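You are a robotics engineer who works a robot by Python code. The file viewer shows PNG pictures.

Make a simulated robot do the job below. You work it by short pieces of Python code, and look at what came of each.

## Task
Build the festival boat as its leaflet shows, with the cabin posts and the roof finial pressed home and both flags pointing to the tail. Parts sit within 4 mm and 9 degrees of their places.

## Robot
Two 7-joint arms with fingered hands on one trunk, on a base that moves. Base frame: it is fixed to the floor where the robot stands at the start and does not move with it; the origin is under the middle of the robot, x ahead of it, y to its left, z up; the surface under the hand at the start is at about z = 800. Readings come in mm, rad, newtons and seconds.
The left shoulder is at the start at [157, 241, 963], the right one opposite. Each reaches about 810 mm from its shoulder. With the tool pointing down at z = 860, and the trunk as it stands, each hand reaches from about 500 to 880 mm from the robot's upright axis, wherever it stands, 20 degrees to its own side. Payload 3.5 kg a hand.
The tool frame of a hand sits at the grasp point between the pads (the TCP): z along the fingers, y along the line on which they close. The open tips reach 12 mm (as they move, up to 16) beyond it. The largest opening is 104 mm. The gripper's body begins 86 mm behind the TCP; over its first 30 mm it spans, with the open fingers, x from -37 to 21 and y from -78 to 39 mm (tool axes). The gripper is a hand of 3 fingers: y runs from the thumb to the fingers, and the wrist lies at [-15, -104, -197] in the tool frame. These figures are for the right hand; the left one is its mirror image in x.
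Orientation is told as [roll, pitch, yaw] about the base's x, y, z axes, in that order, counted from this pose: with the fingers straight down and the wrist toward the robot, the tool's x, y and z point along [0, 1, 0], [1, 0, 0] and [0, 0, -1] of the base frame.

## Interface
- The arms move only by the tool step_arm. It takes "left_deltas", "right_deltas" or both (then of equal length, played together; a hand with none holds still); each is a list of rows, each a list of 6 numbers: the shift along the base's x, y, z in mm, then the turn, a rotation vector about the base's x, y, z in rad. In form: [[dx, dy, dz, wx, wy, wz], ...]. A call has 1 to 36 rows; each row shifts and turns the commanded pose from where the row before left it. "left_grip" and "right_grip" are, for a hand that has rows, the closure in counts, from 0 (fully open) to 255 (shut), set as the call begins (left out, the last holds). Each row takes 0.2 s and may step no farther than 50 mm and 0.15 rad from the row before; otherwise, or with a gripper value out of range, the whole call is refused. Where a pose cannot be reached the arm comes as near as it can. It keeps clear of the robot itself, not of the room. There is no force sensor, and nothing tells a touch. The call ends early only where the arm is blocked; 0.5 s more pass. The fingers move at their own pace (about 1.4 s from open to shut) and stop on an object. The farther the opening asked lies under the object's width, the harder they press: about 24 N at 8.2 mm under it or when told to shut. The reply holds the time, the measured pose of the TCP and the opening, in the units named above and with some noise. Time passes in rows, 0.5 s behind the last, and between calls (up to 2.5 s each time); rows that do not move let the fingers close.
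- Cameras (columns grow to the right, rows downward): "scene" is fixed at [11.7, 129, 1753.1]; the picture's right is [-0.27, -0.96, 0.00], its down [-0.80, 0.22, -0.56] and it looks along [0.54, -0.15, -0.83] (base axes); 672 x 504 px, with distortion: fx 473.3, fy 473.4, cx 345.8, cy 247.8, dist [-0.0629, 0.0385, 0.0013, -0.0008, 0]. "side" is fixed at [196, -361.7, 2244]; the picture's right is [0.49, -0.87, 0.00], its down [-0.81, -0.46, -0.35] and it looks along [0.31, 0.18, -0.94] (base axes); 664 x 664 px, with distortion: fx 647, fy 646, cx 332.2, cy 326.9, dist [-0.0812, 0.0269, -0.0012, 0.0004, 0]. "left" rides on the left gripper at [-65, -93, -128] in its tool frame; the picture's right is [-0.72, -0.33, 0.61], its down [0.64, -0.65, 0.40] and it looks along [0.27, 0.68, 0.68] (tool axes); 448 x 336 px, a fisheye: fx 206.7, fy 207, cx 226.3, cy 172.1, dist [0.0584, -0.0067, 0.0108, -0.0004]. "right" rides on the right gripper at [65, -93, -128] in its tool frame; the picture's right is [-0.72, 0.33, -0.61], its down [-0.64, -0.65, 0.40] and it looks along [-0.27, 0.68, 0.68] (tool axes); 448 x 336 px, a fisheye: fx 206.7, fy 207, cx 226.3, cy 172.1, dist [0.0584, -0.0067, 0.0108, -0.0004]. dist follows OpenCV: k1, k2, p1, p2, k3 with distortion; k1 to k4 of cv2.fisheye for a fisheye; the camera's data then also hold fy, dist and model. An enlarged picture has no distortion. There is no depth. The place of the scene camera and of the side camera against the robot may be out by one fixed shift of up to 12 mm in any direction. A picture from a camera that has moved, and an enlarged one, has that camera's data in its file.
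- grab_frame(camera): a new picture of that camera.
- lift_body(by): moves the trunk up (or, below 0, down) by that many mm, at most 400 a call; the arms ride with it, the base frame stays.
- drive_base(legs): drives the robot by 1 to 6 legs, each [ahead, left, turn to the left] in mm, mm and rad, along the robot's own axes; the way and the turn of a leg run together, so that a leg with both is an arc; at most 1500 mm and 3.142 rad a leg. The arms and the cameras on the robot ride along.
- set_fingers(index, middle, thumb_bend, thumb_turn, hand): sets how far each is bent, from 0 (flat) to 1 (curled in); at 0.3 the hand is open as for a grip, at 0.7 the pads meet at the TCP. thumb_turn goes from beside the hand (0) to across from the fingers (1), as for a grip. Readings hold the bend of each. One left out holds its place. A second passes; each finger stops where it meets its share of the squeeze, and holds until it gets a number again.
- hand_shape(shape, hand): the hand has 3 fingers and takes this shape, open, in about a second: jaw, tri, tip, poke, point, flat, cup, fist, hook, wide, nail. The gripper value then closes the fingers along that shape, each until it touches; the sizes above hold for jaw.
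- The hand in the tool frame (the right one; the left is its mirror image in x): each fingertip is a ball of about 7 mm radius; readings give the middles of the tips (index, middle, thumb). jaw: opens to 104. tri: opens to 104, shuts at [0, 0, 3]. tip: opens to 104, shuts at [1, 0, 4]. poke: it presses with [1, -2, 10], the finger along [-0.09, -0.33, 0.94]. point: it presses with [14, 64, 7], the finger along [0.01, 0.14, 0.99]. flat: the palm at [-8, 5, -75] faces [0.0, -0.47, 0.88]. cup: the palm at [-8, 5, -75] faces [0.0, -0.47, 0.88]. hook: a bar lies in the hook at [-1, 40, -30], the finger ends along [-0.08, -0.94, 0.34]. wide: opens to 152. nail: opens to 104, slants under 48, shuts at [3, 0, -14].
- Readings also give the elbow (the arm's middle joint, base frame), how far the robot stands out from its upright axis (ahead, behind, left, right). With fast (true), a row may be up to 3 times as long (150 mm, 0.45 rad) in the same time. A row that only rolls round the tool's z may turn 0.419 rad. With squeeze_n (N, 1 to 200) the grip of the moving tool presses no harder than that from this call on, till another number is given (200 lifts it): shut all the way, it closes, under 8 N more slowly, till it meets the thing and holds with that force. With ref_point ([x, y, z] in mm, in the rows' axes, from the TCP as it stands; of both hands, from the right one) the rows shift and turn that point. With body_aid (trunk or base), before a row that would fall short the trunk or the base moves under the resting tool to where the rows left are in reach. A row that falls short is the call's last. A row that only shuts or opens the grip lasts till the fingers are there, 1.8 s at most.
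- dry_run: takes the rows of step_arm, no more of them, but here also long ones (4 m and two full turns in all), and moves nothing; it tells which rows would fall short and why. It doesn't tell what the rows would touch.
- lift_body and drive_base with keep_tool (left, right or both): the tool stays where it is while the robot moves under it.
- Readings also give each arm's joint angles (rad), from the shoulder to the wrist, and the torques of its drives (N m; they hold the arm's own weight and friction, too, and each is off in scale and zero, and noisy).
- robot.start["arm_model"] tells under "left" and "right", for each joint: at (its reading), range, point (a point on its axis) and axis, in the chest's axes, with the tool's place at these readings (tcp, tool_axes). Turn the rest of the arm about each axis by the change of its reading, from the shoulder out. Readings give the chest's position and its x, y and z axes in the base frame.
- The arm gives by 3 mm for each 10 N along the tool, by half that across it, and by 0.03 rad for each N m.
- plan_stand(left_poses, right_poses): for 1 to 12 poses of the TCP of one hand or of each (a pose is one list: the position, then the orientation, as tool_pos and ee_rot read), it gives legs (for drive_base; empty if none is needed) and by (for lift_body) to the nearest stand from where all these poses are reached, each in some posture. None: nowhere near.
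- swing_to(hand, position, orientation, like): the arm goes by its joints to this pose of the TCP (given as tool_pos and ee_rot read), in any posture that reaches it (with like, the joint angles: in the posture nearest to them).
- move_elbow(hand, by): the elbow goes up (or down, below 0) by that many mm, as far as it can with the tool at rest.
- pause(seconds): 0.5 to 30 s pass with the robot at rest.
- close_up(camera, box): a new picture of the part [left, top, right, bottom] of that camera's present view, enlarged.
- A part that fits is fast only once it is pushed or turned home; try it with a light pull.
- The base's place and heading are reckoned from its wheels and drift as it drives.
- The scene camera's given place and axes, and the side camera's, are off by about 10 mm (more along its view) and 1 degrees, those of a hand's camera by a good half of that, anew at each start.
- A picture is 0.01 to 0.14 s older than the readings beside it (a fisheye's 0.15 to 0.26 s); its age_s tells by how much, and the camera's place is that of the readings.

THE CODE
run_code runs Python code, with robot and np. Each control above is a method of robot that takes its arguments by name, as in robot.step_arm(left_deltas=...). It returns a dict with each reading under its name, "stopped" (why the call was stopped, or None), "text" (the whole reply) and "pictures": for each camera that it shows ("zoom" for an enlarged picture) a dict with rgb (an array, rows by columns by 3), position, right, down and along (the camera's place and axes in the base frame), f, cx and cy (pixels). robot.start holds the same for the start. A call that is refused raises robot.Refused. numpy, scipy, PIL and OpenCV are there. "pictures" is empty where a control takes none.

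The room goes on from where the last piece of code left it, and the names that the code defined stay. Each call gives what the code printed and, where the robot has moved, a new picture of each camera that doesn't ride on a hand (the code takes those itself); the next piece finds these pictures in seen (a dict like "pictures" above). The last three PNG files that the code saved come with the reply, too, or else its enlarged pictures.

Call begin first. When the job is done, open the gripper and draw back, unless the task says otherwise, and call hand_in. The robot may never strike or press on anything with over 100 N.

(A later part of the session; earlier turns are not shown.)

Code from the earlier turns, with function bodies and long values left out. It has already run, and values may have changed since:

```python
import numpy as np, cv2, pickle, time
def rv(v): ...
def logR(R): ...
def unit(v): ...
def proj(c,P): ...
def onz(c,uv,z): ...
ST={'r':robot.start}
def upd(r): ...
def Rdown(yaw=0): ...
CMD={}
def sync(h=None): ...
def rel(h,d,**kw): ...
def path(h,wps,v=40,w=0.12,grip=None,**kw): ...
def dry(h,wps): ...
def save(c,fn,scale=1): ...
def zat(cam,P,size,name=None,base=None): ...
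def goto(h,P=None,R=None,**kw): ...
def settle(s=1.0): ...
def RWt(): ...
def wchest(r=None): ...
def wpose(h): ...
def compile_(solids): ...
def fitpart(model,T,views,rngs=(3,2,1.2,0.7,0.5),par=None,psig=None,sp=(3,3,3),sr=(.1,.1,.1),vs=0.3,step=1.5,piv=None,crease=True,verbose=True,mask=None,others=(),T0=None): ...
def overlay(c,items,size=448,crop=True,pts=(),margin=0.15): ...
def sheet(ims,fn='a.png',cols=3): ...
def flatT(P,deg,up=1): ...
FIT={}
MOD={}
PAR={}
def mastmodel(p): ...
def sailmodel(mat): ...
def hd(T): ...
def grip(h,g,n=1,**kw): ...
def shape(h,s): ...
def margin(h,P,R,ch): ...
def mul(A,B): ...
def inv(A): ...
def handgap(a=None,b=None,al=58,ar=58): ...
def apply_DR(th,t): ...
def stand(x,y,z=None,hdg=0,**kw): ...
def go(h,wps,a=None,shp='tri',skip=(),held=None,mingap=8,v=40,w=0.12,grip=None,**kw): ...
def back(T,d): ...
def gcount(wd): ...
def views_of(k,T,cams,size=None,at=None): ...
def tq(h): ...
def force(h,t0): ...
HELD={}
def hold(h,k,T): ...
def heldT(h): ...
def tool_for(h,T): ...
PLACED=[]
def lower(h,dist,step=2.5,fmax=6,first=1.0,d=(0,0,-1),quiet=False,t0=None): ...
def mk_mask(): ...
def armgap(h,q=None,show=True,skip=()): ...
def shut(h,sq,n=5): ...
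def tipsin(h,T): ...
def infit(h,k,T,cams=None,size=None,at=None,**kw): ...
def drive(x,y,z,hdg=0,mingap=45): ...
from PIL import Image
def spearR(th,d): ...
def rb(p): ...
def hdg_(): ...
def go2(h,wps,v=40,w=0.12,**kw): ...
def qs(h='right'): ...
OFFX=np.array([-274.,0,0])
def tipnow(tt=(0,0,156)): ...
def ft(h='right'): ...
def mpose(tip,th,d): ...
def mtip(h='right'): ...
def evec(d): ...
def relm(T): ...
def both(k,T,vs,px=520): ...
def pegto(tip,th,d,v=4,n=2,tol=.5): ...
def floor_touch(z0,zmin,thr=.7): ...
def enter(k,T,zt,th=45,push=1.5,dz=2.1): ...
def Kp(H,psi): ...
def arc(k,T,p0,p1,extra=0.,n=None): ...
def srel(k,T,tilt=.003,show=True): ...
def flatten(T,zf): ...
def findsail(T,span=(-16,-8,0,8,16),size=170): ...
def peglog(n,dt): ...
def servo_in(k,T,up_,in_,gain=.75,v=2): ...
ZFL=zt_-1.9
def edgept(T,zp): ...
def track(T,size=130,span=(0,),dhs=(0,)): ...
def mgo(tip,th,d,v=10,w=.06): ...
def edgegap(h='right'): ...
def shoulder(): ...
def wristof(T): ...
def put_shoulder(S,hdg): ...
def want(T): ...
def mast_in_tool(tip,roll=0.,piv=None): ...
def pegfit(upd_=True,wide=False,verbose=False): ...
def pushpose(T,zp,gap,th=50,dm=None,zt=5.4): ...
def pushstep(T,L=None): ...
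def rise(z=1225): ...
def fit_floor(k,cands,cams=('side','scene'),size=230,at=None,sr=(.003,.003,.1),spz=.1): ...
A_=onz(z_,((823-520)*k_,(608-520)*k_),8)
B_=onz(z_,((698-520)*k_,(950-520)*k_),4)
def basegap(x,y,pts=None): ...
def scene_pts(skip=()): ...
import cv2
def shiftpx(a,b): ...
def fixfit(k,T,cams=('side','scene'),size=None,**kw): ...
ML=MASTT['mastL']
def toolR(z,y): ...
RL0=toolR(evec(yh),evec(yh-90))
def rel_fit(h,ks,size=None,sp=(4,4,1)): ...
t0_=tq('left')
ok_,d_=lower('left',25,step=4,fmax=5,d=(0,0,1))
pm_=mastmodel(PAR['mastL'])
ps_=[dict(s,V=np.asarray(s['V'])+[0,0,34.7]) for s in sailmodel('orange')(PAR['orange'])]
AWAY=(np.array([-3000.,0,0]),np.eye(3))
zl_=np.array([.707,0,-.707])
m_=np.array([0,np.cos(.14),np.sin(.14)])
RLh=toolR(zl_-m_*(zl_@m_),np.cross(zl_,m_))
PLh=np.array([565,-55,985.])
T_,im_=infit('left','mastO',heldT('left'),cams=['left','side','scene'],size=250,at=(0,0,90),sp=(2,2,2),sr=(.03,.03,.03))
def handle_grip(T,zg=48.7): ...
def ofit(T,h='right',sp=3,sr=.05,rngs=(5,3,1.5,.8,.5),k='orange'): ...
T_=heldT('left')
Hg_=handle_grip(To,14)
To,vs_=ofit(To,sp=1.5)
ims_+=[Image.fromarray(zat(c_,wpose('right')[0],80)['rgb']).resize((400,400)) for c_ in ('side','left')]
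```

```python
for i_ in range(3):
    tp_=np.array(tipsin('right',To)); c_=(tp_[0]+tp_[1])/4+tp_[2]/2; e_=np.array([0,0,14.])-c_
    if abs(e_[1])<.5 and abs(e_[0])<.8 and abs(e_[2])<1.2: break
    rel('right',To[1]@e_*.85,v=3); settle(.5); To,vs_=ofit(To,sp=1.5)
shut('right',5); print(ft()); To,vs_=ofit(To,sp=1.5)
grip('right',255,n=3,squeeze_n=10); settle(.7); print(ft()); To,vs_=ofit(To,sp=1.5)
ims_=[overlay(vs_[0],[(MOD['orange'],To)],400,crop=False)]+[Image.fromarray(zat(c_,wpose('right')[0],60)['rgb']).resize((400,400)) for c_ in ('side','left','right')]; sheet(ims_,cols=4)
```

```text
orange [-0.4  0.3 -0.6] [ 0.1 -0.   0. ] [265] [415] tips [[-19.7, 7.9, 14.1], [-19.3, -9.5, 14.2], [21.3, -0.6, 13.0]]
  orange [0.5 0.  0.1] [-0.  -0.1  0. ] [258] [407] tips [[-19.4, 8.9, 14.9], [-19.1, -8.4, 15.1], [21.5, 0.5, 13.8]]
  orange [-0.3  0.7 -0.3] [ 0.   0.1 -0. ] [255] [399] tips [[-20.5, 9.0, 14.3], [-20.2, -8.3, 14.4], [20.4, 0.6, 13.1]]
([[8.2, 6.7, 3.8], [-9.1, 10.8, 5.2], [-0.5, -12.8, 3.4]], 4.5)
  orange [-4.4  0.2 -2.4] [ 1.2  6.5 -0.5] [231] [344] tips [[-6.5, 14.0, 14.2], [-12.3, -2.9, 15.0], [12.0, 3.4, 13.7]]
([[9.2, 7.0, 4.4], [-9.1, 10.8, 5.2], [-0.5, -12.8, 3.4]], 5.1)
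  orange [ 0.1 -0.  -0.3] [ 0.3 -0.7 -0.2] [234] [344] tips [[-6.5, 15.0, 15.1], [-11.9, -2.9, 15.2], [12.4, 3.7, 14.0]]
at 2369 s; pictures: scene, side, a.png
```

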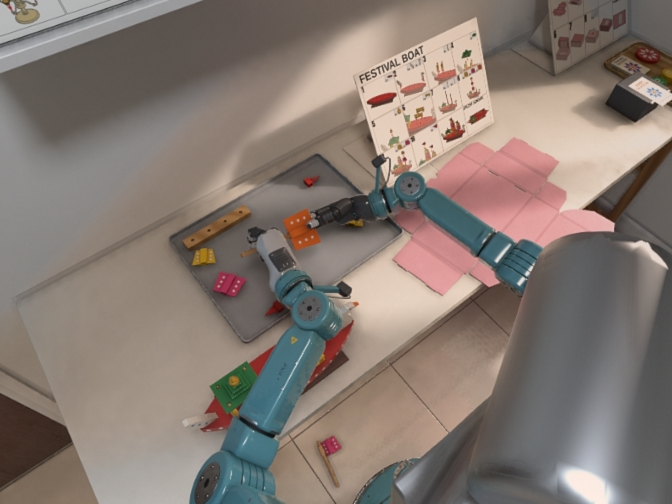

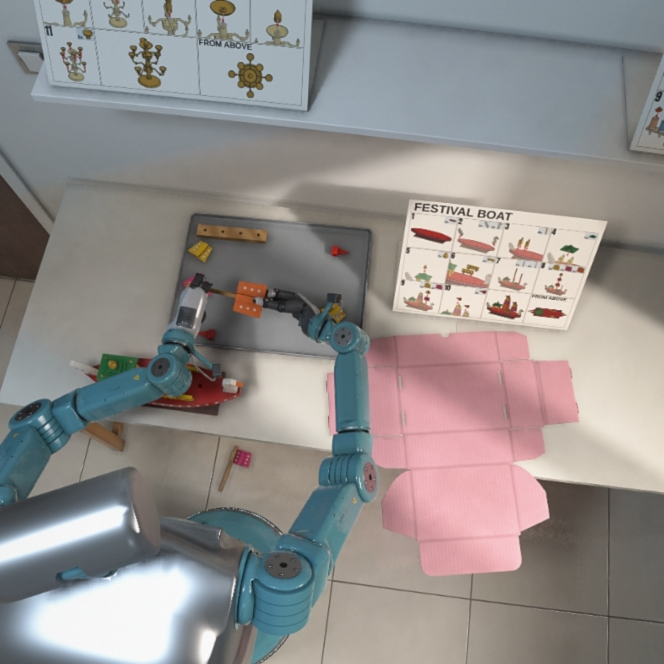

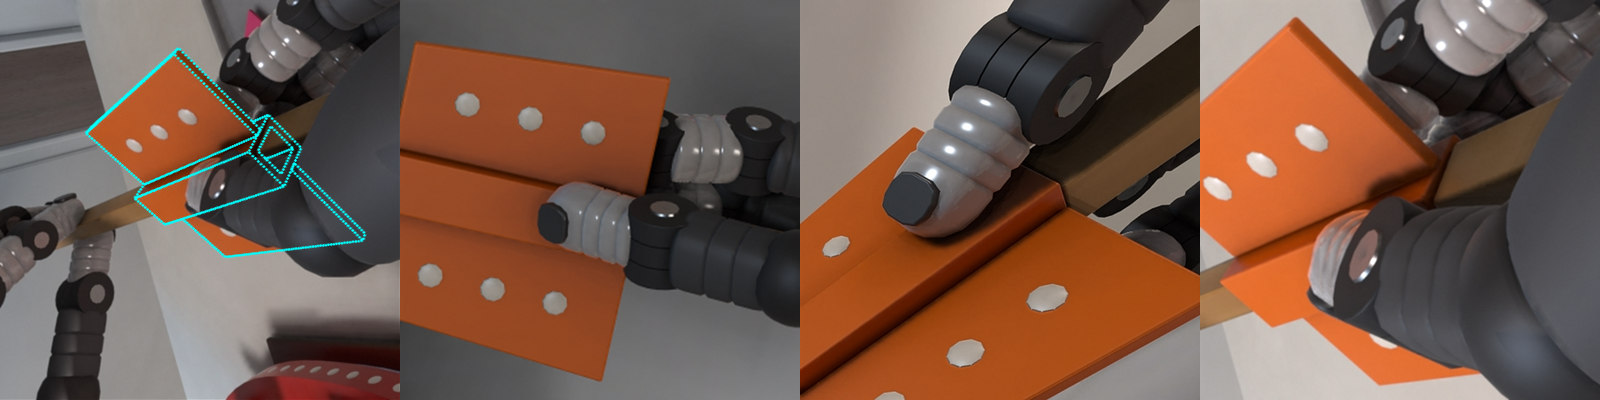

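```python
grip('left',gcount(36),n=3); HELD.pop('left'); settle(.5)
go('left',[back(wpose('left'),50),([470,120,1120],Rdown(-10))],shp='tri',v=25); settle(.5)
To,vs_=ofit(To,sp=1.5)
hold('right','mastO',(To[0]-To[1][:,2]*34.7,To[1]))
def tfit(cams=('right',),pic=False,sp=1.,sr=.03,upd_=True):
    "the orange and the mast in it, each by itself"
    W=wpose('right'); T=heldT('right'); To=mul(W,ST.get('oin') or mul(inv(W),(T[0]+T[1][:,2]*34.7,T[1]))); mk=mk_mask()
    vs=views_of('orange',To,list(cams),110); To2,i1=fitpart(MOD['orange'],To,vs,rngs=(4,2,1,.6,.5),sp=(sp,)*3,sr=(sr,)*3,mask=mk,verbose=False,vs=[.01]+[.8]*(len(vs)-1),step=1.2)
    ST['oin']=mul(inv(W),To2)
    T=(To2[0]-To2[1][:,2]*34.7,To2[1]); vm=views_of('mastL',T,list(cams),130,(0,0,150)); 
    T2,i2=fitpart(MOD['mastL'],T,vm,rngs=(5,3,1.5,.8,.5),sp=(.3,.3,.3),sr=(.03,.03,.03),piv=(0,0,65),mask=mk,verbose=False,vs=[.01]+[.8]*(len(vm)-1),step=1.,others=[(MOD['orange'],To2)])
    if upd_: hold('right','mastO',T2)
    Tl=mul(inv(W),T2); print('  t %.1f tip'%ST['r']['time_s'],(Tl[0]+202.6*Tl[1][:,2]).round(1),'or',ST['oin'][0].round(1),'axis',ST['oin'][1][:,2].round(3),'roll %.1f'%np.degrees(np.arctan2(ST['oin'][1][0,0],-ST['oin'][1][1,0])),i1['inl'],i2['inl'],i2['nvis'],np.round(tipsin('right',To2),1).tolist())
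    if pic: sheet([overlay(v,[(MOD['orange'],(To2[0]+s,To2[1]))],380,crop=False) for v,s in zip(vs,i1['sh'])]+[overlay(v,[(MOD['mastL'],(T2[0]+s,T2[1]))],380,crop=False) for v,s in zip(vm,i2['sh'])])
    return T2
ST['oin']=None
for i_ in range(4): tfit(); settle(3)
tfit(cams=('right','side','left'),pic=True)
```

```text
gaps: swan 61.1 (cam @0), floor 153.9 (thumb @0), tail inf (index @0)
  orange [ 0.2 -0.3 -0.2] [0.3 0.4 0.1] [245] [346] tips [[-6.3, 15.1, 14.9], [-11.8, -2.8, 15.0], [12.5, 3.7, 13.9]]
  t 2374.2 tip [ -0.6  -2.6 157.7] or [ -5.8  -0.4 -10.1] axis [ 0.04 -0.02  1.  ] roll 5.2 [242] [207] [309] [[-6.3, 15.1, 14.9], [-11.8, -2.8, 15.0], [12.6, 3.7, 13.9]]
  t 2377.2 tip [ -0.6  -2.6 157.7] or [ -5.8  -0.3 -10.1] axis [ 0.04 -0.02  1.  ] roll 5.2 [241] [204] [309] [[-6.3, 15.1, 14.8], [-11.7, -2.8, 14.9], [12.6, 3.7, 13.9]]
  t 2380.2 tip [ -0.4  -3.  157.8] or [ -6.   -0.2 -10. ] axis [ 0.04 -0.02  1.  ] roll 4.4 [240] [207] [310] [[-6.4, 13.9, 14.2], [-11.5, -2.7, 14.8], [12.7, 3.7, 13.0]]
  t 2383.2 tip [ -0.4  -3.  157.8] or [ -6.1  -0.1 -10. ] axis [ 0.04 -0.02  1.  ] roll 4.4 [241] [207] [310] [[-6.4, 13.9, 14.1], [-11.5, -2.7, 14.8], [12.7, 3.7, 13.0]]
  t 2386.2 tip [  2.6  -4.8 158. ] or [-5.6 -0.2 -9.7] axis [ 0.05 -0.03  1.  ] roll 5.0 [243, 253, 368] [202, 262, 318] [312, 329, 359] [[-6.0, 14.1, 14.3], [-11.3, -2.8, 14.1], [13.2, 4.2, 12.8]]
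at 2386 s; pictures: scene, side, a.png
```

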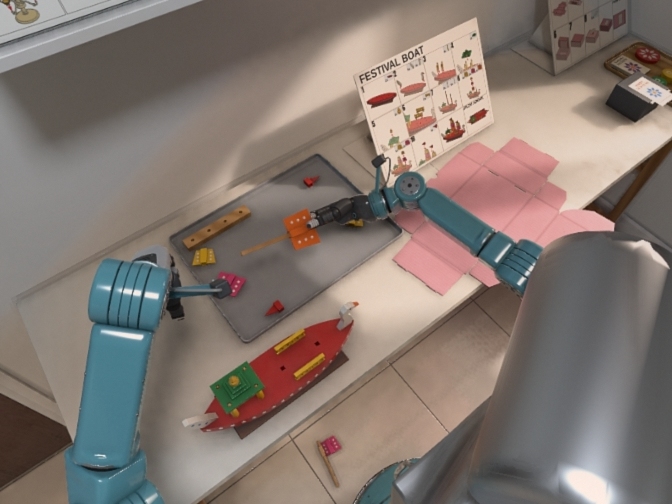

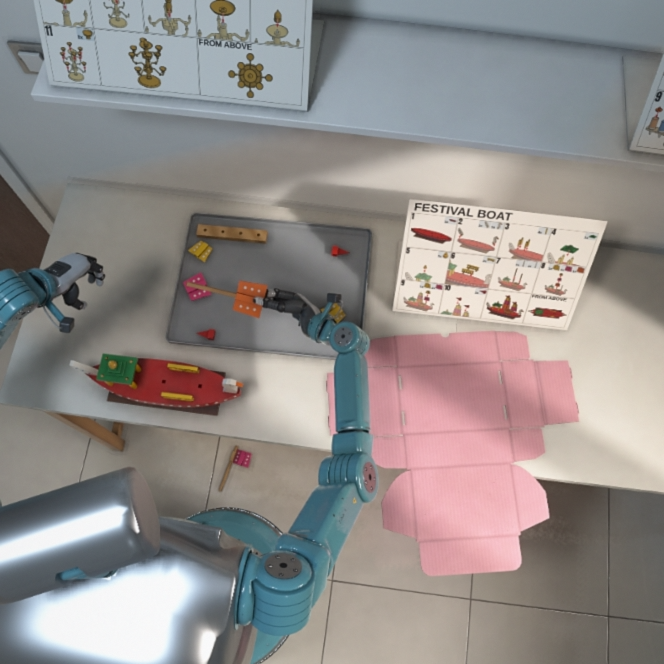

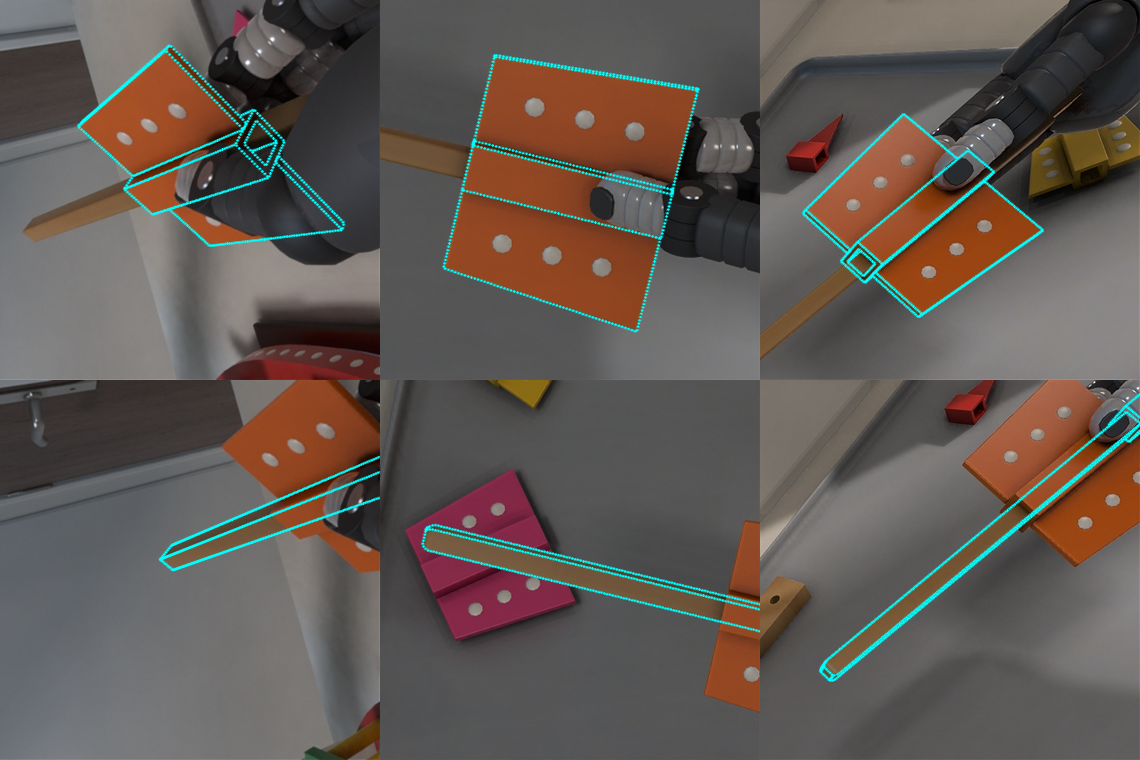

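```python
def lpose(tip,th,d):
    R=spearR(th,d); u,n=R[:,2],-R[:,1]; return np.asarray(tip,float)-202.6*u, np.c_[n,np.cross(u,n),u]
def ltip(): T=heldT('right'); return T[0]+202.6*T[1][:,2]
T_=tfit(); print(T_[1].round(2))
go('right',[tool_for('right',lpose([620,-110,900],25,80)),tool_for('right',lpose([640,-130,825],45,70))],shp='tri',held=HELD['right'],v=20,w=.08); settle(.6); armgap('right'); tfit()
rel('right',[0,0,805.0-ltip()[2]],v=4); settle(.5); tfit()
l_=evec(160)
for i_ in range(4):
    rel('right',l_*25,v=6); settle(.5); tfit(); rel('right',-l_*25,v=6); settle(.5); tfit()
rel('right',[0,0,15],v=6); settle(.5); tfit(pic=True)
```

```text
t 2386.2 tip [  2.3  -3.8 157.8] or [-5.6 -0.3 -9.9] axis [ 0.05 -0.03  1.  ] roll 5.0 [242] [207] [310] [[-6.1, 14.0, 14.5], [-11.5, -2.9, 14.3], [13.1, 4.2, 13.0]]
[[-0.56  0.83  0.01]
 [-0.17 -0.12  0.98]
 [ 0.81  0.54  0.21]]
 gaps: floor 18.6 (part @12), pink1 100.4 (part @11), y2 109.6 (index @12)
 arm right shelf 174, leaflet 229, swan 247
  t 2390.7 tip [ -5.9  -4.6 157.6] or [ -5.3  -0.7 -10.4] axis [ 0.   -0.03  1.  ] roll 8.0 [208] [305] [308] [[-7.4, 14.2, 14.2], [-11.4, -3.0, 15.6], [11.8, 3.3, 14.4]]
  t 2392.7 tip [ -2.2  -7.  157.8] or [ -6.3  -0.2 -10. ] axis [ 0.03 -0.04  1.  ] roll 4.5 [205] [291] [312] [[-7.1, 15.3, 14.5], [-12.3, -2.2, 14.2], [12.8, 4.2, 13.5]]
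  t 2394.5 tip [ -0.8  -5.  157.8] or [ -6.2  -0.1 -10. ] axis [ 0.03 -0.04  1.  ] roll 4.6 [207] [291] [312] [[-7.1, 15.2, 14.5], [-12.3, -2.2, 14.2], [12.8, 4.1, 13.5]]
  t 2396.4 tip [ -2.7  -5.9 157.8] or [ -5.9  -0.2 -10. ] axis [ 0.02 -0.04  1.  ] roll 5.6 [202] [288] [311] [[-6.9, 15.1, 14.4], [-12.4, -2.2, 14.3], [12.9, 3.7, 13.5]]
  t 2398.2 tip [ -0.2  -6.7 157.7] or [ -5.9  -0.2 -10.1] axis [ 0.03 -0.04  1.  ] roll 5.5 [203] [286] [313] [[-6.9, 15.0, 14.5], [-12.5, -2.3, 14.3], [12.8, 3.6, 13.6]]
  t 2400.0 tip [ -2.5  -7.8 157.7] or [ -5.9  -0.2 -10. ] axis [ 0.02 -0.04  1.  ] roll 5.6 [204] [283] [312] [[-6.9, 15.1, 14.4], [-12.4, -2.3, 14.3], [12.8, 3.6, 13.5]]
  t 2401.9 tip [ -0.8  -5.5 157.7] or [ -5.9  -0.2 -10.1] axis [ 0.03 -0.04  1.  ] roll 5.5 [201] [288] [312] [[-6.9, 15.0, 14.5], [-12.5, -2.3, 14.3], [12.8, 3.6, 13.6]]
  t 2403.9 tip [ -2.7  -5.4 157.8] or [ -5.9  -0.2 -10. ] axis [ 0.03 -0.04  1.  ] roll 5.6 [209] [286] [310] [[-6.9, 15.1, 14.5], [-12.4, -2.3, 14.3], [12.8, 3.6, 13.5]]
  t 2405.9 tip [ -0.2  -7.6 157.6] or [ -5.8  -0.2 -10.1] axis [ 0.03 -0.04  1.  ] roll 5.6 [204] [289] [314] [[-7.0, 15.0, 14.5], [-12.5, -2.3, 14.3], [12.8, 3.6, 13.6]]
  t 2407.7 tip [ -3.5  -6.9 157.8] or [ -5.7  -0.2 -10. ] axis [ 0.02 -0.04  1.  ] roll 4.9 [208] [291] [310] [[-6.3, 15.0, 14.5], [-12.5, -2.5, 14.2], [12.7, 3.7, 13.5]]
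  t 2409.4 tip [ -3.1  -5.6 157.8] or [ -5.8  -0.3 -10.1] axis [ 0.02 -0.04  1.  ] roll 4.9 [210] [307] [311] [[-6.4, 15.0, 14.6], [-12.5, -2.5, 14.4], [12.7, 3.7, 13.5]]
at 2409 s; pictures: scene, side, a.png
```

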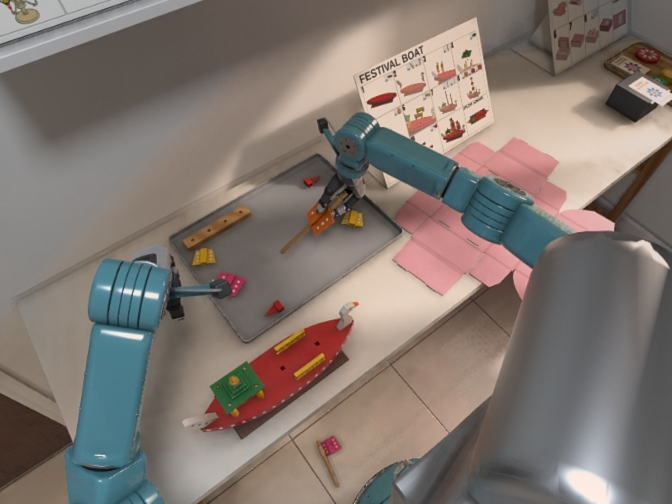

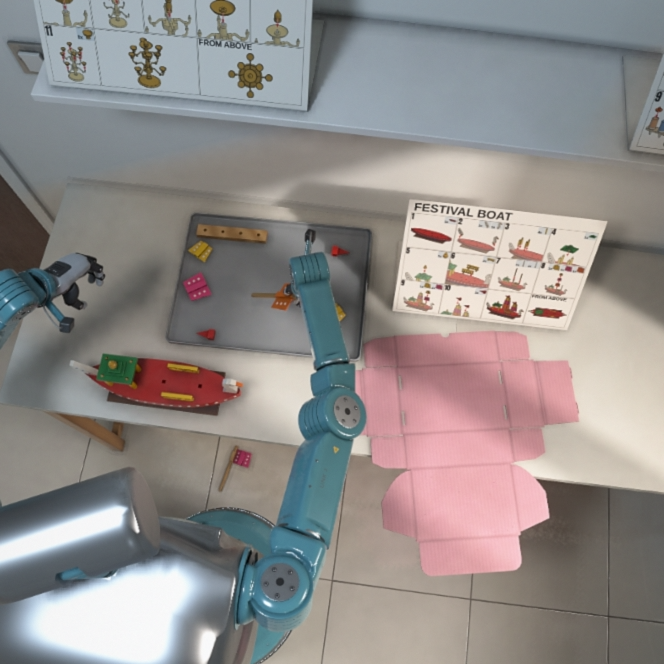

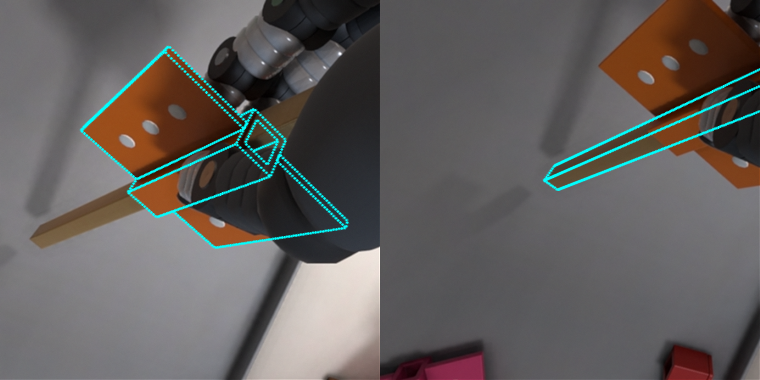

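```python
def tfit(cams=('right',),pic=False,sp=1.,sr=.03,upd_=True,quiet=False):
    W=wpose('right'); To=mul(W,ST['oin']); mk=mk_mask()
    vs=views_of('orange',To,list(cams),110); best=None
    for rngs in ((3,1.5,.8,.5),(6,4,2,1,.6,.5)):
        To2,i1=fitpart(MOD['orange'],To,vs,rngs=rngs,sp=(sp,)*3,sr=(sr,)*3,mask=mk,verbose=False,vs=[.01]+[.8]*(len(vs)-1),step=1.5)
        if best is None or i1['inl'][0]>best[1]['inl'][0]: best=(To2,i1)
        if i1['inl'][0]>.5*i1['nvis'][0]: break
    To2,i1=best; ST['oin']=mul(inv(W),To2); ST['oq']=i1['inl'][0]/i1['nvis'][0]
    T=(To2[0]-To2[1][:,2]*34.7,To2[1]); vm=views_of('mastL',T,list(cams),130,(0,0,150)); best=None
    for o in ((0,0),(.02,0),(-.02,0),(0,.02),(0,-.02)):
        R=T[1]@rv([o[0],o[1],0]); T0=(T[0]+(T[1]-R)[:,2]*65,R)
        T2,i2=fitpart(MOD['mastL'],T0,vm,rngs=(4,2.5,1.5,.8,.5),sp=(.3,.3,.3),sr=(.03,.03,.03),piv=(0,0,65),mask=mk,verbose=False,vs=[.01]+[.8]*(len(vm)-1),step=1.2,others=[(MOD['orange'],To2)])
        if best is None or i2['inl'][0]>best[1]['inl'][0]: best=(T2,i2)
        if i2['inl'][0]>.62*i2['nvis'][0]: break
    T2,i2=best; ST['pq']=i2['inl'][0]/i2['nvis'][0]
    if upd_: hold('right','mastO',T2)
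    Tl=mul(inv(W),T2); tp=np.array(tipsin('right',To2)); ST['tp']=tp
    if not quiet: print('  t %.1f tip'%ST['r']['time_s'],(Tl[0]+202.6*Tl[1][:,2]).round(1),'or',ST['oin'][0].round(1),'q %.2f %.2f'%(ST['oq'],ST['pq']),'thumb',tp[2].round(1),'mid',tp[1].round(1))
    if pic: sheet([overlay(v,[(MOD['orange'],(To2[0]+s,To2[1]))],380,crop=False) for v,s in zip(vs,i1['sh'])]+[overlay(v,[(MOD['mastL'],(T2[0]+s,T2[1]))],380,crop=False) for v,s in zip(vm,i2['sh'])])
    if tp[2][1]>6.5 or tp[:,2].min()<8 or tp[2][0]<10 or ST['oq']<.3: print('GRIP?',tp.round(1),ST['oq'],ft()); raise RuntimeError('grip changed')
    return T2
go('right',[([600,-240,1000],spearR(65,75)),([560,-300,1060],Rdown(-60)),([500,-380,1125],Rdown(15))],shp='tri',held=HELD['right'],v=25,w=.1); settle(.5); tfit()
go('left',[([450,260,1150],Rdown(-15))],shp='tri')
drive(-450,-57,1222)
def sink():
    go2('right',[(rb([560,-330,1080]),Rdown(20))]); go2('left',[(rb([560,300,1100]),Rdown(-20))])
    stand(-450,-57,None,60)
    go2('right',[(rb([540,-300,900]),Rdown(hdg_()+25))]); go2('left',[(rb([560,300,1000]),Rdown(hdg_()-20))])
    upd(robot.lift_body(by=-330)); sync()
sink(); go2('right',[(rb([480,-300,420]),Rdown(hdg_()+60))],v=30,w=.1); settle(.5); tfit()
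go2('right',[tool_for('right',lpose(np.array([320,-70,50.])+OFFX,52,-10))],v=30,w=.1); settle(.5); qs(); tfit(pic=True)
```

```text
right hand would fall short: row 1 (row 1: the arm is stretched; short by 17.0 mm and 0.087 rad; another posture of the arm reaches the last pose; with body_aid the robot looks for a place from which the rows are in reach)
right fingertips at the last pose, as now bent (base frame): [[616.0, -123.0, 1121.0], [631.0, -134.0, 1120.0], [607.0, -143.0, 1122.0]]
Traceback (most recent call last):
  File "code298", line 23, in <module>
    go('right',[([600,-240,1000],spearR(65,75)),([560,-300,1060],Rdown(-60)),([500,-380,1125],Rdown(15))],shp='tri',held=HELD['right'],v=25,w=.1); settle(.5); tfit()
    ~~^^^^^^^^^^^^^^^^^^^^^^^^^^^^^^^^^^^^^^^^^^^^^^^^^^^^^^^^^^^^^^^^^^^^^^^^^^^^^^^^^^^^^^^^^^^^^^^^^^^^^^^^^^^^^^^^^^^^^^^^^^^^^^^^^^^^^^^^^^^
RuntimeError: not in reach
at 2409 s; pictures: scene, side
```

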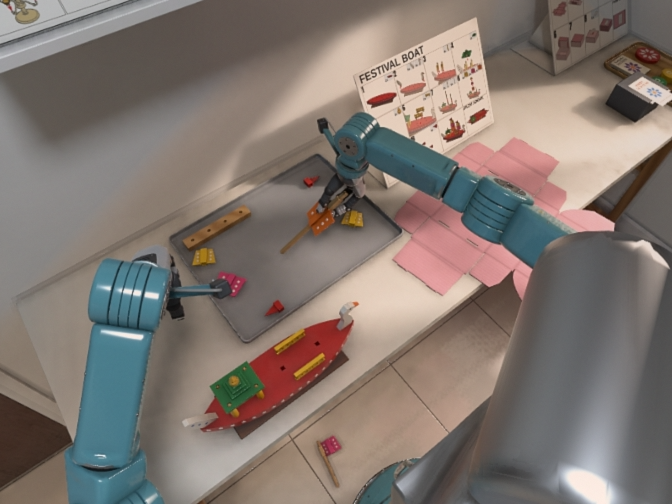

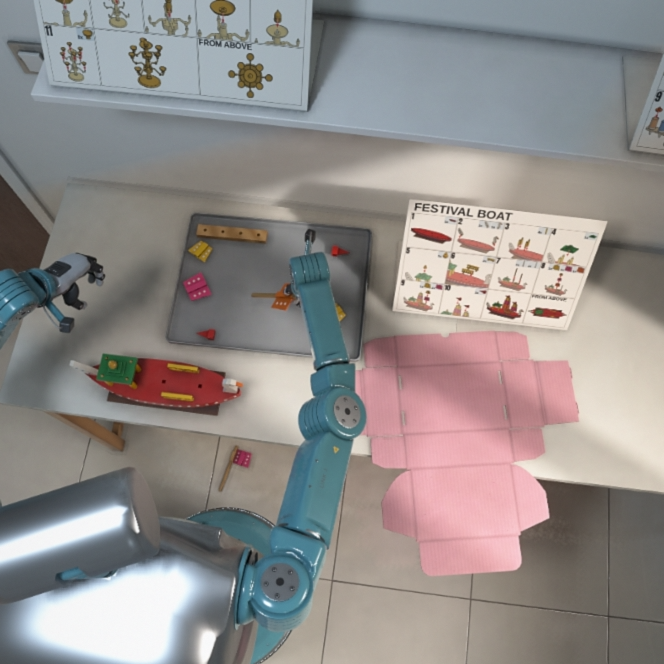

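```python
go('right',[([545,-270,1000],spearR(62,95)),([530,-310,1060],Rdown(-50)),([500,-380,1125],Rdown(15))],shp='tri',held=HELD['right'],v=25,w=.1); settle(.5); tfit()
go('left',[([450,260,1150],Rdown(-15))],shp='tri')
drive(-450,-57,1222)
def sink():
    go2('right',[(rb([560,-330,1080]),Rdown(20))]); go2('left',[(rb([560,300,1100]),Rdown(-20))])
    stand(-450,-57,None,60)
    go2('right',[(rb([540,-300,900]),Rdown(hdg_()+25))]); go2('left',[(rb([560,300,1000]),Rdown(hdg_()-20))])
    upd(robot.lift_body(by=-330)); sync()
sink(); go2('right',[(rb([480,-300,420]),Rdown(hdg_()+60))],v=30,w=.1); settle(.5); tfit()
go2('right',[tool_for('right',lpose(np.array([320,-70,50.])+OFFX,52,-10))],v=30,w=.1); settle(.5); qs(); tfit(pic=True)
```

```text
gaps: floor 14.0 (part @0), rim 53.0 (part @4), y2 104.7 (index @0)
  t 2415.3 tip [ -1.3  -4.5 158.3] or [-5.8 -0.3 -9.4] q 0.64 0.79 thumb [12.1  3.2 12.6] mid [-10.9  -1.6  13.6]
 gaps: floor 310.0 (index @0)
 drive gaps [(212, 'shelf'), (152, 'rim')]
 base [-449.22  -53.      0.01] chest z 1220.0
 base [-447.28  -53.32    1.05] chest z 1220.0
  t 2446.6 tip [ -1.7  -7.  158.2] or [-5.5  0.6 -9.4] q 0.67 0.66 thumb [12.3  3.5 13. ] mid [-12.   -1.4  13.6]
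 q [ 0.31  0.7  -1.2   1.2   0.18 -0.48 -0.83] elb [  -7. -126.  652.] tcp [-49.  -57.7 172.1] chest [-366.   94.  908.] [0.0, 754.0] [625.0, 240.0, 582.0, 485.0]
  t 2450.2 tip [ -1.4  -6.5 158.3] or [-5.7  0.5 -9.3] q 0.62 0.97 thumb [12.2  3.7 12.9] mid [-11.5  -2.6  13.6]
at 2450 s; pictures: scene, side, a.png
```

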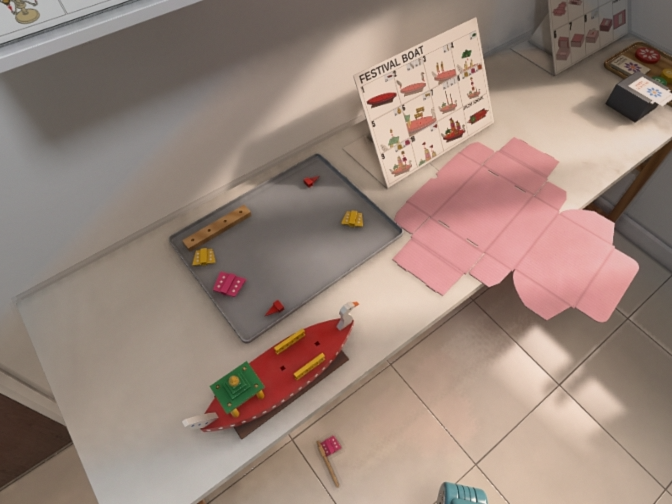

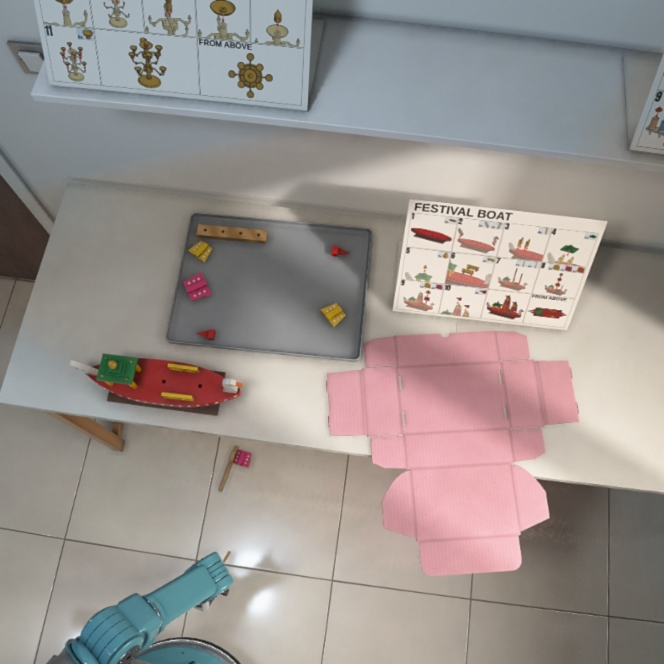

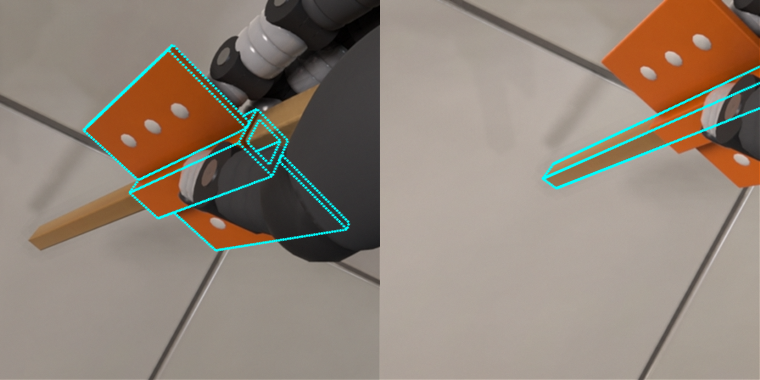

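```python
def mflat(C,deg,zf):
    "short mast lying on the floor; C: place of its origin"
    T=flatT([C[0],C[1],zf+6.3],deg); return T[0],rv(np.cross([0,0,1],evec(deg))*.016)@T[1]
T0_=flatT(A_+unit(B_-A_)*20,np.degrees(np.arctan2(*(B_-A_)[[1,0]])))
TmW,ims_=fit_floor('mastS',[(T0_[0],rv(T0_[1][:,2]*r_)@T0_[1]) for r_ in (0,.23,-.23)],size=200,sr=(.1,.03,.05),spz=2)
put_shoulder(np.array([118,-30]),66); qs(); print(edgegap())
def lgo(tip,th,d,v=10,w=.06):
    P,R=tool_for('right',lpose(tip,th,d)); Pm,Rm=wpose('right'); Pc,Rc=CMD['right']; wp=[(Pc+(P-Pm),R@Rm.T@Rc)]
    t=dry('right',wp)
    if 'every row' not in t: print(t[:300]); raise RuntimeError('reach')
    path('right',wp,v=v,w=w)
tfit(); lgo([318,-45,30],52,-8); settle(.5); tfit(); print(edgegap())
def tool_others(): T=heldT('right'); return [(MOD['mastL'],T),(MOD['orange'],mul(wpose('right'),ST['oin']))]
def occ_mask():
    "leave out what the held tool hides"
    mk=mk_mask(); ms=tool_others()
    def mask(X,c):
        ok=mk(X,c); uv=proj(c,X); H,Wd=c['rgb'].shape[:2]; im=np.zeros((H,Wd),np.uint8)
        for m,T in ms:
            U=proj(c,m['V']@T[1].T+T[0])
            for t in m['T']: cv2.fillConvexPoly(im,np.round(U[t]).astype(np.int32),1)
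        im=cv2.dilate(im,np.ones((7,7),np.uint8)); i=np.clip(np.round(uv).astype(int),[0,0],[Wd-1,H-1]); return ok&(im[i[:,1],i[:,0]]==0)
    return mask
def hfit(k,cands,size,at=None,rngs=(6,4,2.5,1.5,.8),sr=(.003,.003,.2),spz=.05,vs=None,step=1.5):
    vs=vs or views_of(k,cands[0],['right'],size,at); mk=occ_mask(); res=[]
    for T in cands:
        try: T2,info=fitpart(MOD[k],T,vs,rngs=rngs,sp=(6,6,spz),sr=sr,mask=mk,verbose=False,vs=.01,step=step); res.append((info['inl'][0]/max(info['nvis'][0],60),T2,info))
        except Exception as e: ST['err']=e
    q,T,i=max(res,key=lambda t:t[0]); return T,q,vs,i
T_,q_,vs_,i_=hfit('mastS',[(TmW[0]+[dx_,dy_,1.7],TmW[1]) for dx_ in (0,-8,8) for dy_ in (0,-8,8,16,-16)],230,sr=(.003,.003,.03)); print(T_[0]-TmW[0],hd(T_),q_,i_['nvis'])
sheet(ims_+[overlay(vs_[0],[(MOD['mastS'],T_)],500,crop=False)])
```

```text
mastS [378.1 -26.4  10.4] hd 170.6 q 0.67
 base [-171.07  -88.72    1.16] chest z 907.0
 q [ 0.31  0.7  -1.2   1.2   0.18 -0.48 -0.83] elb [ 278. -109.  653.] tcp [227.3 -50.6 171.5] chest [-105.   65.  907.] [-2.0, 752.0] [625.0, 240.0, 582.0, 485.0]
(27, 366)
  t 2461.8 tip [ -2.8  -7.  158.5] or [-5.7  0.5 -9.2] q 0.62 0.92 thumb [12.3  3.8 12.7] mid [-11.5  -2.4  13.5]
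  t 2464.0 tip [ -0.8 -11.  158.4] or [-6.4  1.4 -8.9] q 0.67 0.93 thumb [12.4  3.6 12.9] mid [-10.9  -2.1  12.9]
(39, 353)
[ 8.7  20.91  1.7 ] 170.1705845329339 0.3711340206185567 [97]
Traceback (most recent call last):
  File "code300", line 32, in <module>
    sheet(ims_+[overlay(vs_[0],[(MOD['mastS'],T_)],500,crop=False)])
    ~~~~~^^^^^^^^^^^^^^^^^^^^^^^^^^^^^^^^^^^^^^^^^^^^^^^^^^^^^^^^^^^
ValueError: all the input array dimensions except for the concatenation axis must match exactly, but along dimension 0, the array at index 0 has size 350 and the array at index 2 has size 500
at 2464 s; pictures: scene, side, 11436_zoom.png, 11438_zoom.png, 11440_zoom.png
```

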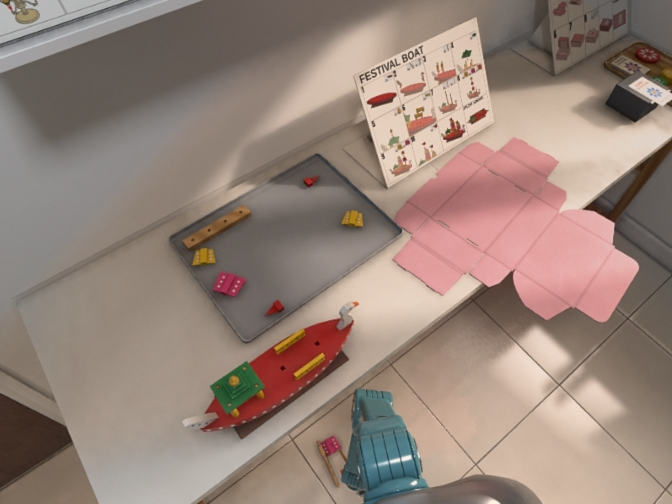

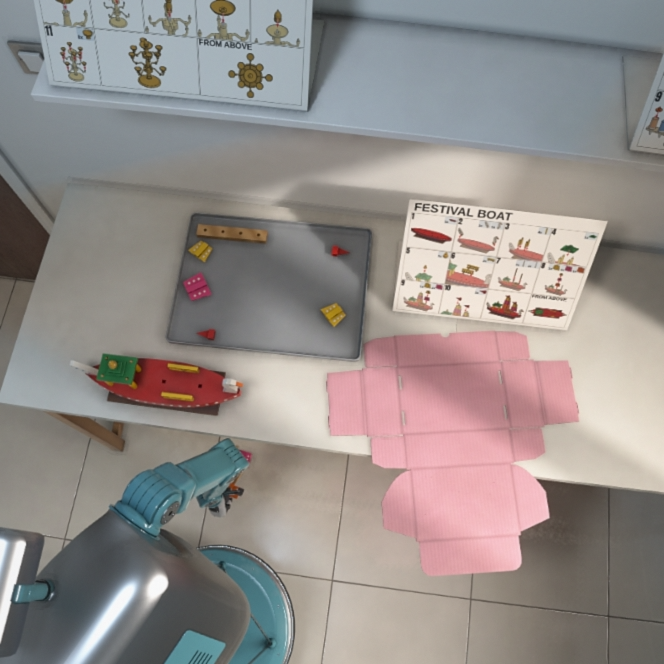

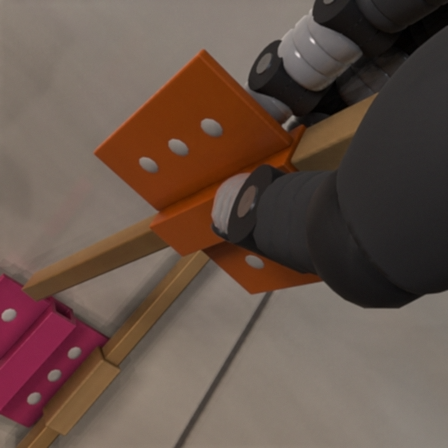

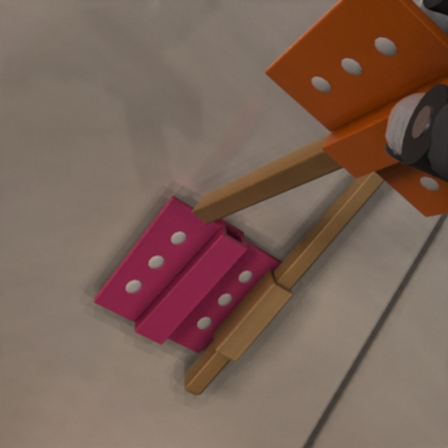

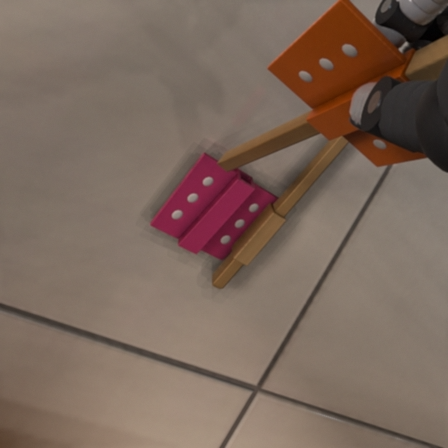

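```python
z_=vs_[0]; print(z_['rgb'].shape)
Apx=onz(z_,(219,283),10); Cpx=onz(z_,(279,213),14); print(Apx,Cpx,TmW[0]-20*TmW[1][:,2],TmW[0]+34*TmW[1][:,2])
T1_=(TmW[0]+(Apx-(TmW[0]-20*TmW[1][:,2]))*[1,1,0]+[0,0,1.7],TmW[1])
T_,q_,vs_,i_=hfit('mastS',[(T1_[0]+[dx_,dy_,0],T1_[1]) for dx_ in (0,-4,4) for dy_ in (0,-4,4)],180,sr=(.05,.02,.03),spz=1); print(T_[0]-TmW[0],hd(T_),q_,i_['nvis'],T_[1].round(2))
sheet([overlay(vs_[0],[(MOD['mastS'],T_)],500,crop=False)]+[im.resize((500,500)) for im in ims_])
```

```text
(448, 448, 3)
[395.26  -2.08  10.  ] [340.18   3.12  14.  ] [397.78 -29.7   11.35] [344.57 -20.92   8.73]
[-7.16 25.19  1.58] 171.79492399770683 0.7244897959183674 [98] [[-0.02  0.15 -0.99]
 [ 0.12  0.98  0.14]
 [ 0.99 -0.11 -0.04]]
Traceback (most recent call last):
  File "code301", line 6, in <module>
    sheet([overlay(vs_[0],[(MOD['mastS'],T_)],500,crop=False)]+[im.resize((500,500)) for im in ims_])
                                                                ~~~~~~~~~^^^^^^^^^^^
ValueError: cannot resize an array that references or is referenced
by another array in this way.
Use the np.resize function or refcheck=False
at 2464 s; pictures: 11443_zoom.png
```

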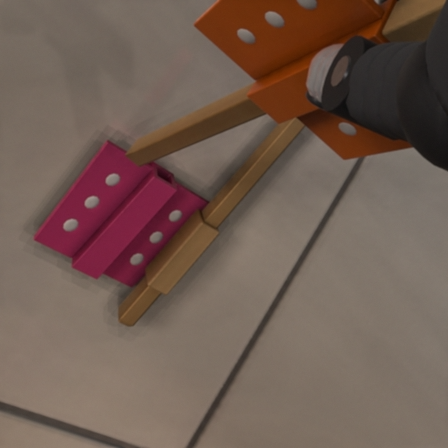

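```python
def tieW(Th,Tw,take=1.,piv=(0,0,30)):
    th=np.radians((hd(Tw)-hd(Th)+180)%360-180)*take; a,b=Th[0]+Th[1]@np.array(piv,float),Tw[0]+Tw[1]@np.array(piv,float); t=(b-rv([0,0,th])@a)*[1,1,0]
    apply_DR(th,t); print('  tie: yaw %.1f shift'%np.degrees(th),(b-a)[:2].round(1)); return rv([0,0,th])@Th[0]+t,rv([0,0,th])@Th[1]
Tm=tieW(T_,TmW); print(edgegap(),shoulder())
def tip_for(c,n,th,d,zc,gap,zt=2.6):
    "tip place so that the tool, at height zc, stands gap before the surface point c and pushes along n"
    e=evec(d); l=evec(d+90); s=np.sin(np.radians(th)); t=np.tan(np.radians(th)); x0=-(zc-zt)/t-4/s; x1=min(-(zc-zt)/t+4/s,-2.5+(zc-zt+1.2)*t,2.3)
    mid=(x0+x1)/2; r=4*abs(n@l)+(x1-x0)/2*abs(n@e); p=c-n*(r+gap)-e*mid; p[2]=ZFL+zt; return p
def can(tips,th,d,lim=578):
    S=shoulder(); return max(np.linalg.norm(wristof(tool_for('right',lpose(p,th,d)))-S) for p in tips)<lim
def do_push(tip,n,L,th,d,hop=False,v=7):
    cur=ltip()
    if hop:
        if cur[2]<ZFL+20: rel('right',[0,0,ZFL+22-cur[2]],v=10)
        lgo(tip+[0,0,20],th,d,v=20,w=.1); settle(.5); tfit(quiet=True)
    else:
        k=max(0,(cur-tip)@n)
        if k>1.5: rel('right',-n*k,v=6)
    lgo(tip,th,d,v=10,w=.08); settle(.5); tfit(quiet=True); e=tip-ltip(); a=np.cross([0,0,1],n)
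    if abs(e[2])>1.3 or abs(e@a)>1.5: rel('right',a*(e@a)*.85+[0,0,e[2]*.85],v=3)
    rel('right',n*(L+e@n),v=v); settle(.5); tfit()
def mtrack(T,dhs=(0,),span=(0,),piv=40):
    C=T[0]+T[1][:,2]*piv; c=[]
    for dh in dhs:
        for dx in span:
            for dy in span: c.append(mflat(C+[dx,dy,0]-evec(hd(T)+dh)*piv,hd(T)+dh,ZFL))
    T2,q,vs,i=hfit('mastS',c,210,at=(0,0,50)); T2=mflat(T2[0],hd(T2),ZFL); print('  mast collar',(T2[0]+34*T2[1][:,2])[:2].round(1),'hd %.1f q %.2f n %d'%(hd(T2)%360,q,i['nvis'][0]),'gaps',edgegap()); return T2,q,vs
def mshow(T,vs,px=330): return overlay(vs[0],[(MOD['mastS'],T),(MOD['mastL'],heldT('right'))],px,crop=False)
d_=hd(Tm)-180; n_=evec(d_+90); tip_=tip_for(Tm[0]+Tm[1][:,2]*47-n_*4,n_,52,d_,7,3); print(tip_,can([tip_,tip_+n_*30],52,d_))
do_push(tip_,n_,23,52,d_,hop=True,v=5)
Te=mflat(Tm[0]+n_*26,hd(Tm)+10,ZFL); Tm,q_,vs_=mtrack(Te,dhs=(-10,-5,0,5),span=(-6,0,6)); save(mshow(Tm,vs_,500),'a.png')
```

```text
tie: yaw -1.2 shift [  7.3 -24.6]
(34, 372) [130.16 -33.68 897.48]
[333.35 -30.21   4.29] True
  t 2469.5 tip [  3.4 -11.3 158.1] or [-6.3  0.8 -9.1] q 0.68 0.82 thumb [12.1  3.5 12.8] mid [-10.4  -2.6  14.1]
  mast collar [347.2  -3.7] hd 171.4 q 0.45 n 32 gaps (42, 318)
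at 2470 s; pictures: scene, side, a.png
```

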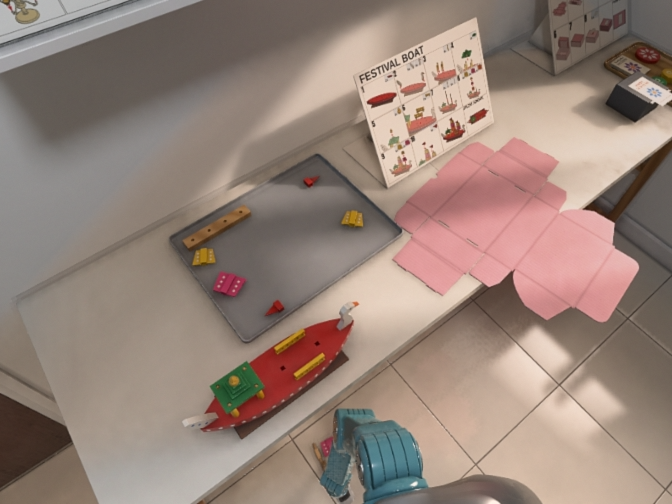

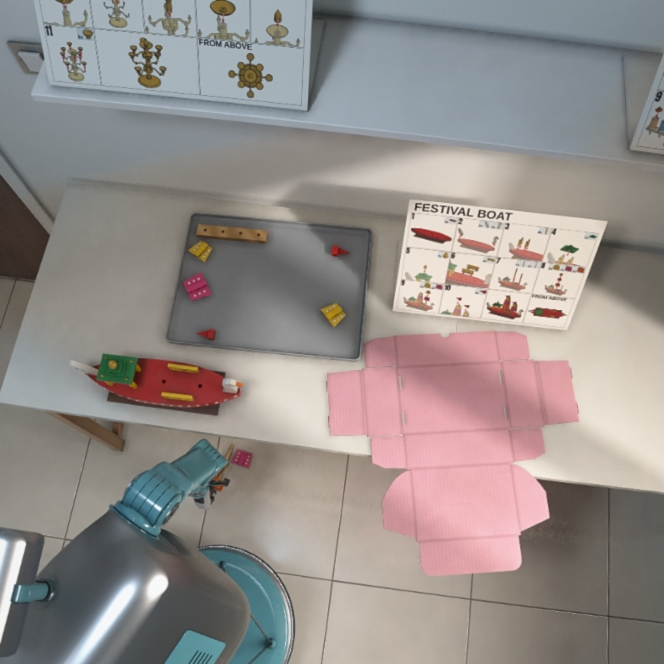

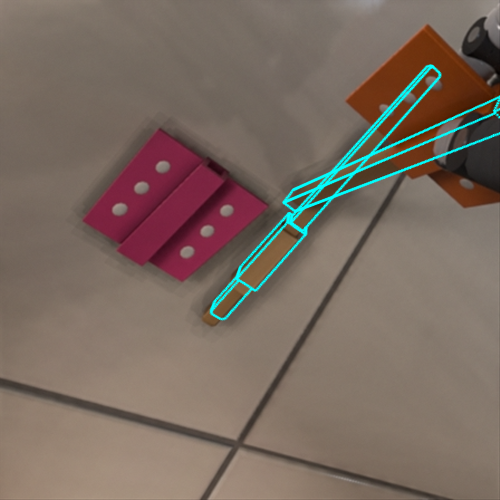

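```python
def toolmask(c,grow=9):
    H,Wd=c['rgb'].shape[:2]; im=np.zeros((H,Wd),np.uint8)
    for m,T in tool_others():
        U=proj(c,m['V']@T[1].T+T[0])
        for t in m['T']: cv2.fillConvexPoly(im,np.round(U[t]).astype(np.int32),1)
    return cv2.dilate(im,np.ones((grow,grow),np.uint8))
def rays(c,uv): 
    d=c['along'][None]+((uv[:,0]-c['cx'])/c['f'])[:,None]*c['right'][None]+((uv[:,1]-c['cy'])/c.get('fy',c['f']))[:,None]*c['down'][None]; return d
def wood_pts(c,z,tool=True):
    hsv=cv2.cvtColor(cv2.GaussianBlur(c['rgb'],(0,0),1.),cv2.COLOR_RGB2HSV).astype(float); m=(hsv[...,0]*2>21)&(hsv[...,0]*2<46)&(hsv[...,1]>95)&(hsv[...,2]>35)
    if tool: m&=toolmask(c)==0
    m=cv2.morphologyEx(m.astype(np.uint8),cv2.MORPH_OPEN,np.ones((3,3),np.uint8)); v,u=np.nonzero(m); d=rays(c,np.c_[u,v].astype(float)); return c['position']+d*((z-c['position'][2])/d[:,2])[:,None],m
def mseg(T,c,tool=True,band=22):
    X,m=wood_pts(c,ZFL+6.3,tool); a=evec(hd(T)); o=T[0].copy()
    for b in (band,12,9):
        L=(X-o)@a; S=(X-o)@np.array([-a[1],a[0],0]); k=(np.abs(S)<b)&(L>-55)&(L<175)
        if k.sum()<60: return None
        Y=X[k]; bins=np.floor(L[k]/4).astype(int); C=np.array([Y[bins==i].mean(0) for i in np.unique(bins) if (bins==i).sum()>.35*np.median(np.bincount(bins-bins.min()))+3])
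        if len(C)>5: C=C[1:-1]
        mu=C.mean(0); a2=np.linalg.svd(C-mu)[2][0]; a=a2*np.sign(a2@a); o=mu+a*((o-mu)@a)
    L=(Y-o)@a; lo,hi=np.percentile(L,.3),np.percentile(L,99.7); d=np.degrees(np.arctan2(a[1],a[0]))
    return o,d,lo,hi
def mtrack(T,size=230,at=(0,0,45),use='lo'):
    vs=views_of('mastS',T,['right'],size,at); s=mseg(T,vs[0])
    if s is None: save(mshow(T,vs),'a.png'); raise RuntimeError('mast not seen')
    o,d,lo,hi=s; T1=mflat(o+evec(d)*((lo+21) if use=='lo' else (hi-143.5)),d,ZFL)
    T2,q,_,i=hfit('mastS',[T1],size,vs=vs,rngs=(2.5,1.5,.8),sr=(.003,.003,.02),step=1.); T2=mflat(T2[0],hd(T2),ZFL)
    dd=np.linalg.norm(T2[0]-T1[0]); 
    if q<.4 or dd>3.5: T2=T1
    print('  mast collar',(T2[0]+34*T2[1][:,2])[:2].round(1),'hd %.1f'%(hd(T2)%360),'seen %.0f long, q %.2f n %d d %.1f'%(hi-lo,q,i['nvis'][0],dd),'gaps',edgegap()); return T2,q,vs
Tm,q_,vs_=mtrack(Tm); X_,m_=wood_pts(vs_[0],8)
sheet([mshow(Tm,vs_,448),np.repeat(m_[...,None]*255,3,2).astype(np.uint8)])
```

```text
mast collar [352.1  -4.3] hd 171.6 seen 117 long, q 0.45 n 44 d 0.7 gaps (42, 318)
at 2470 s; pictures: a.png
```

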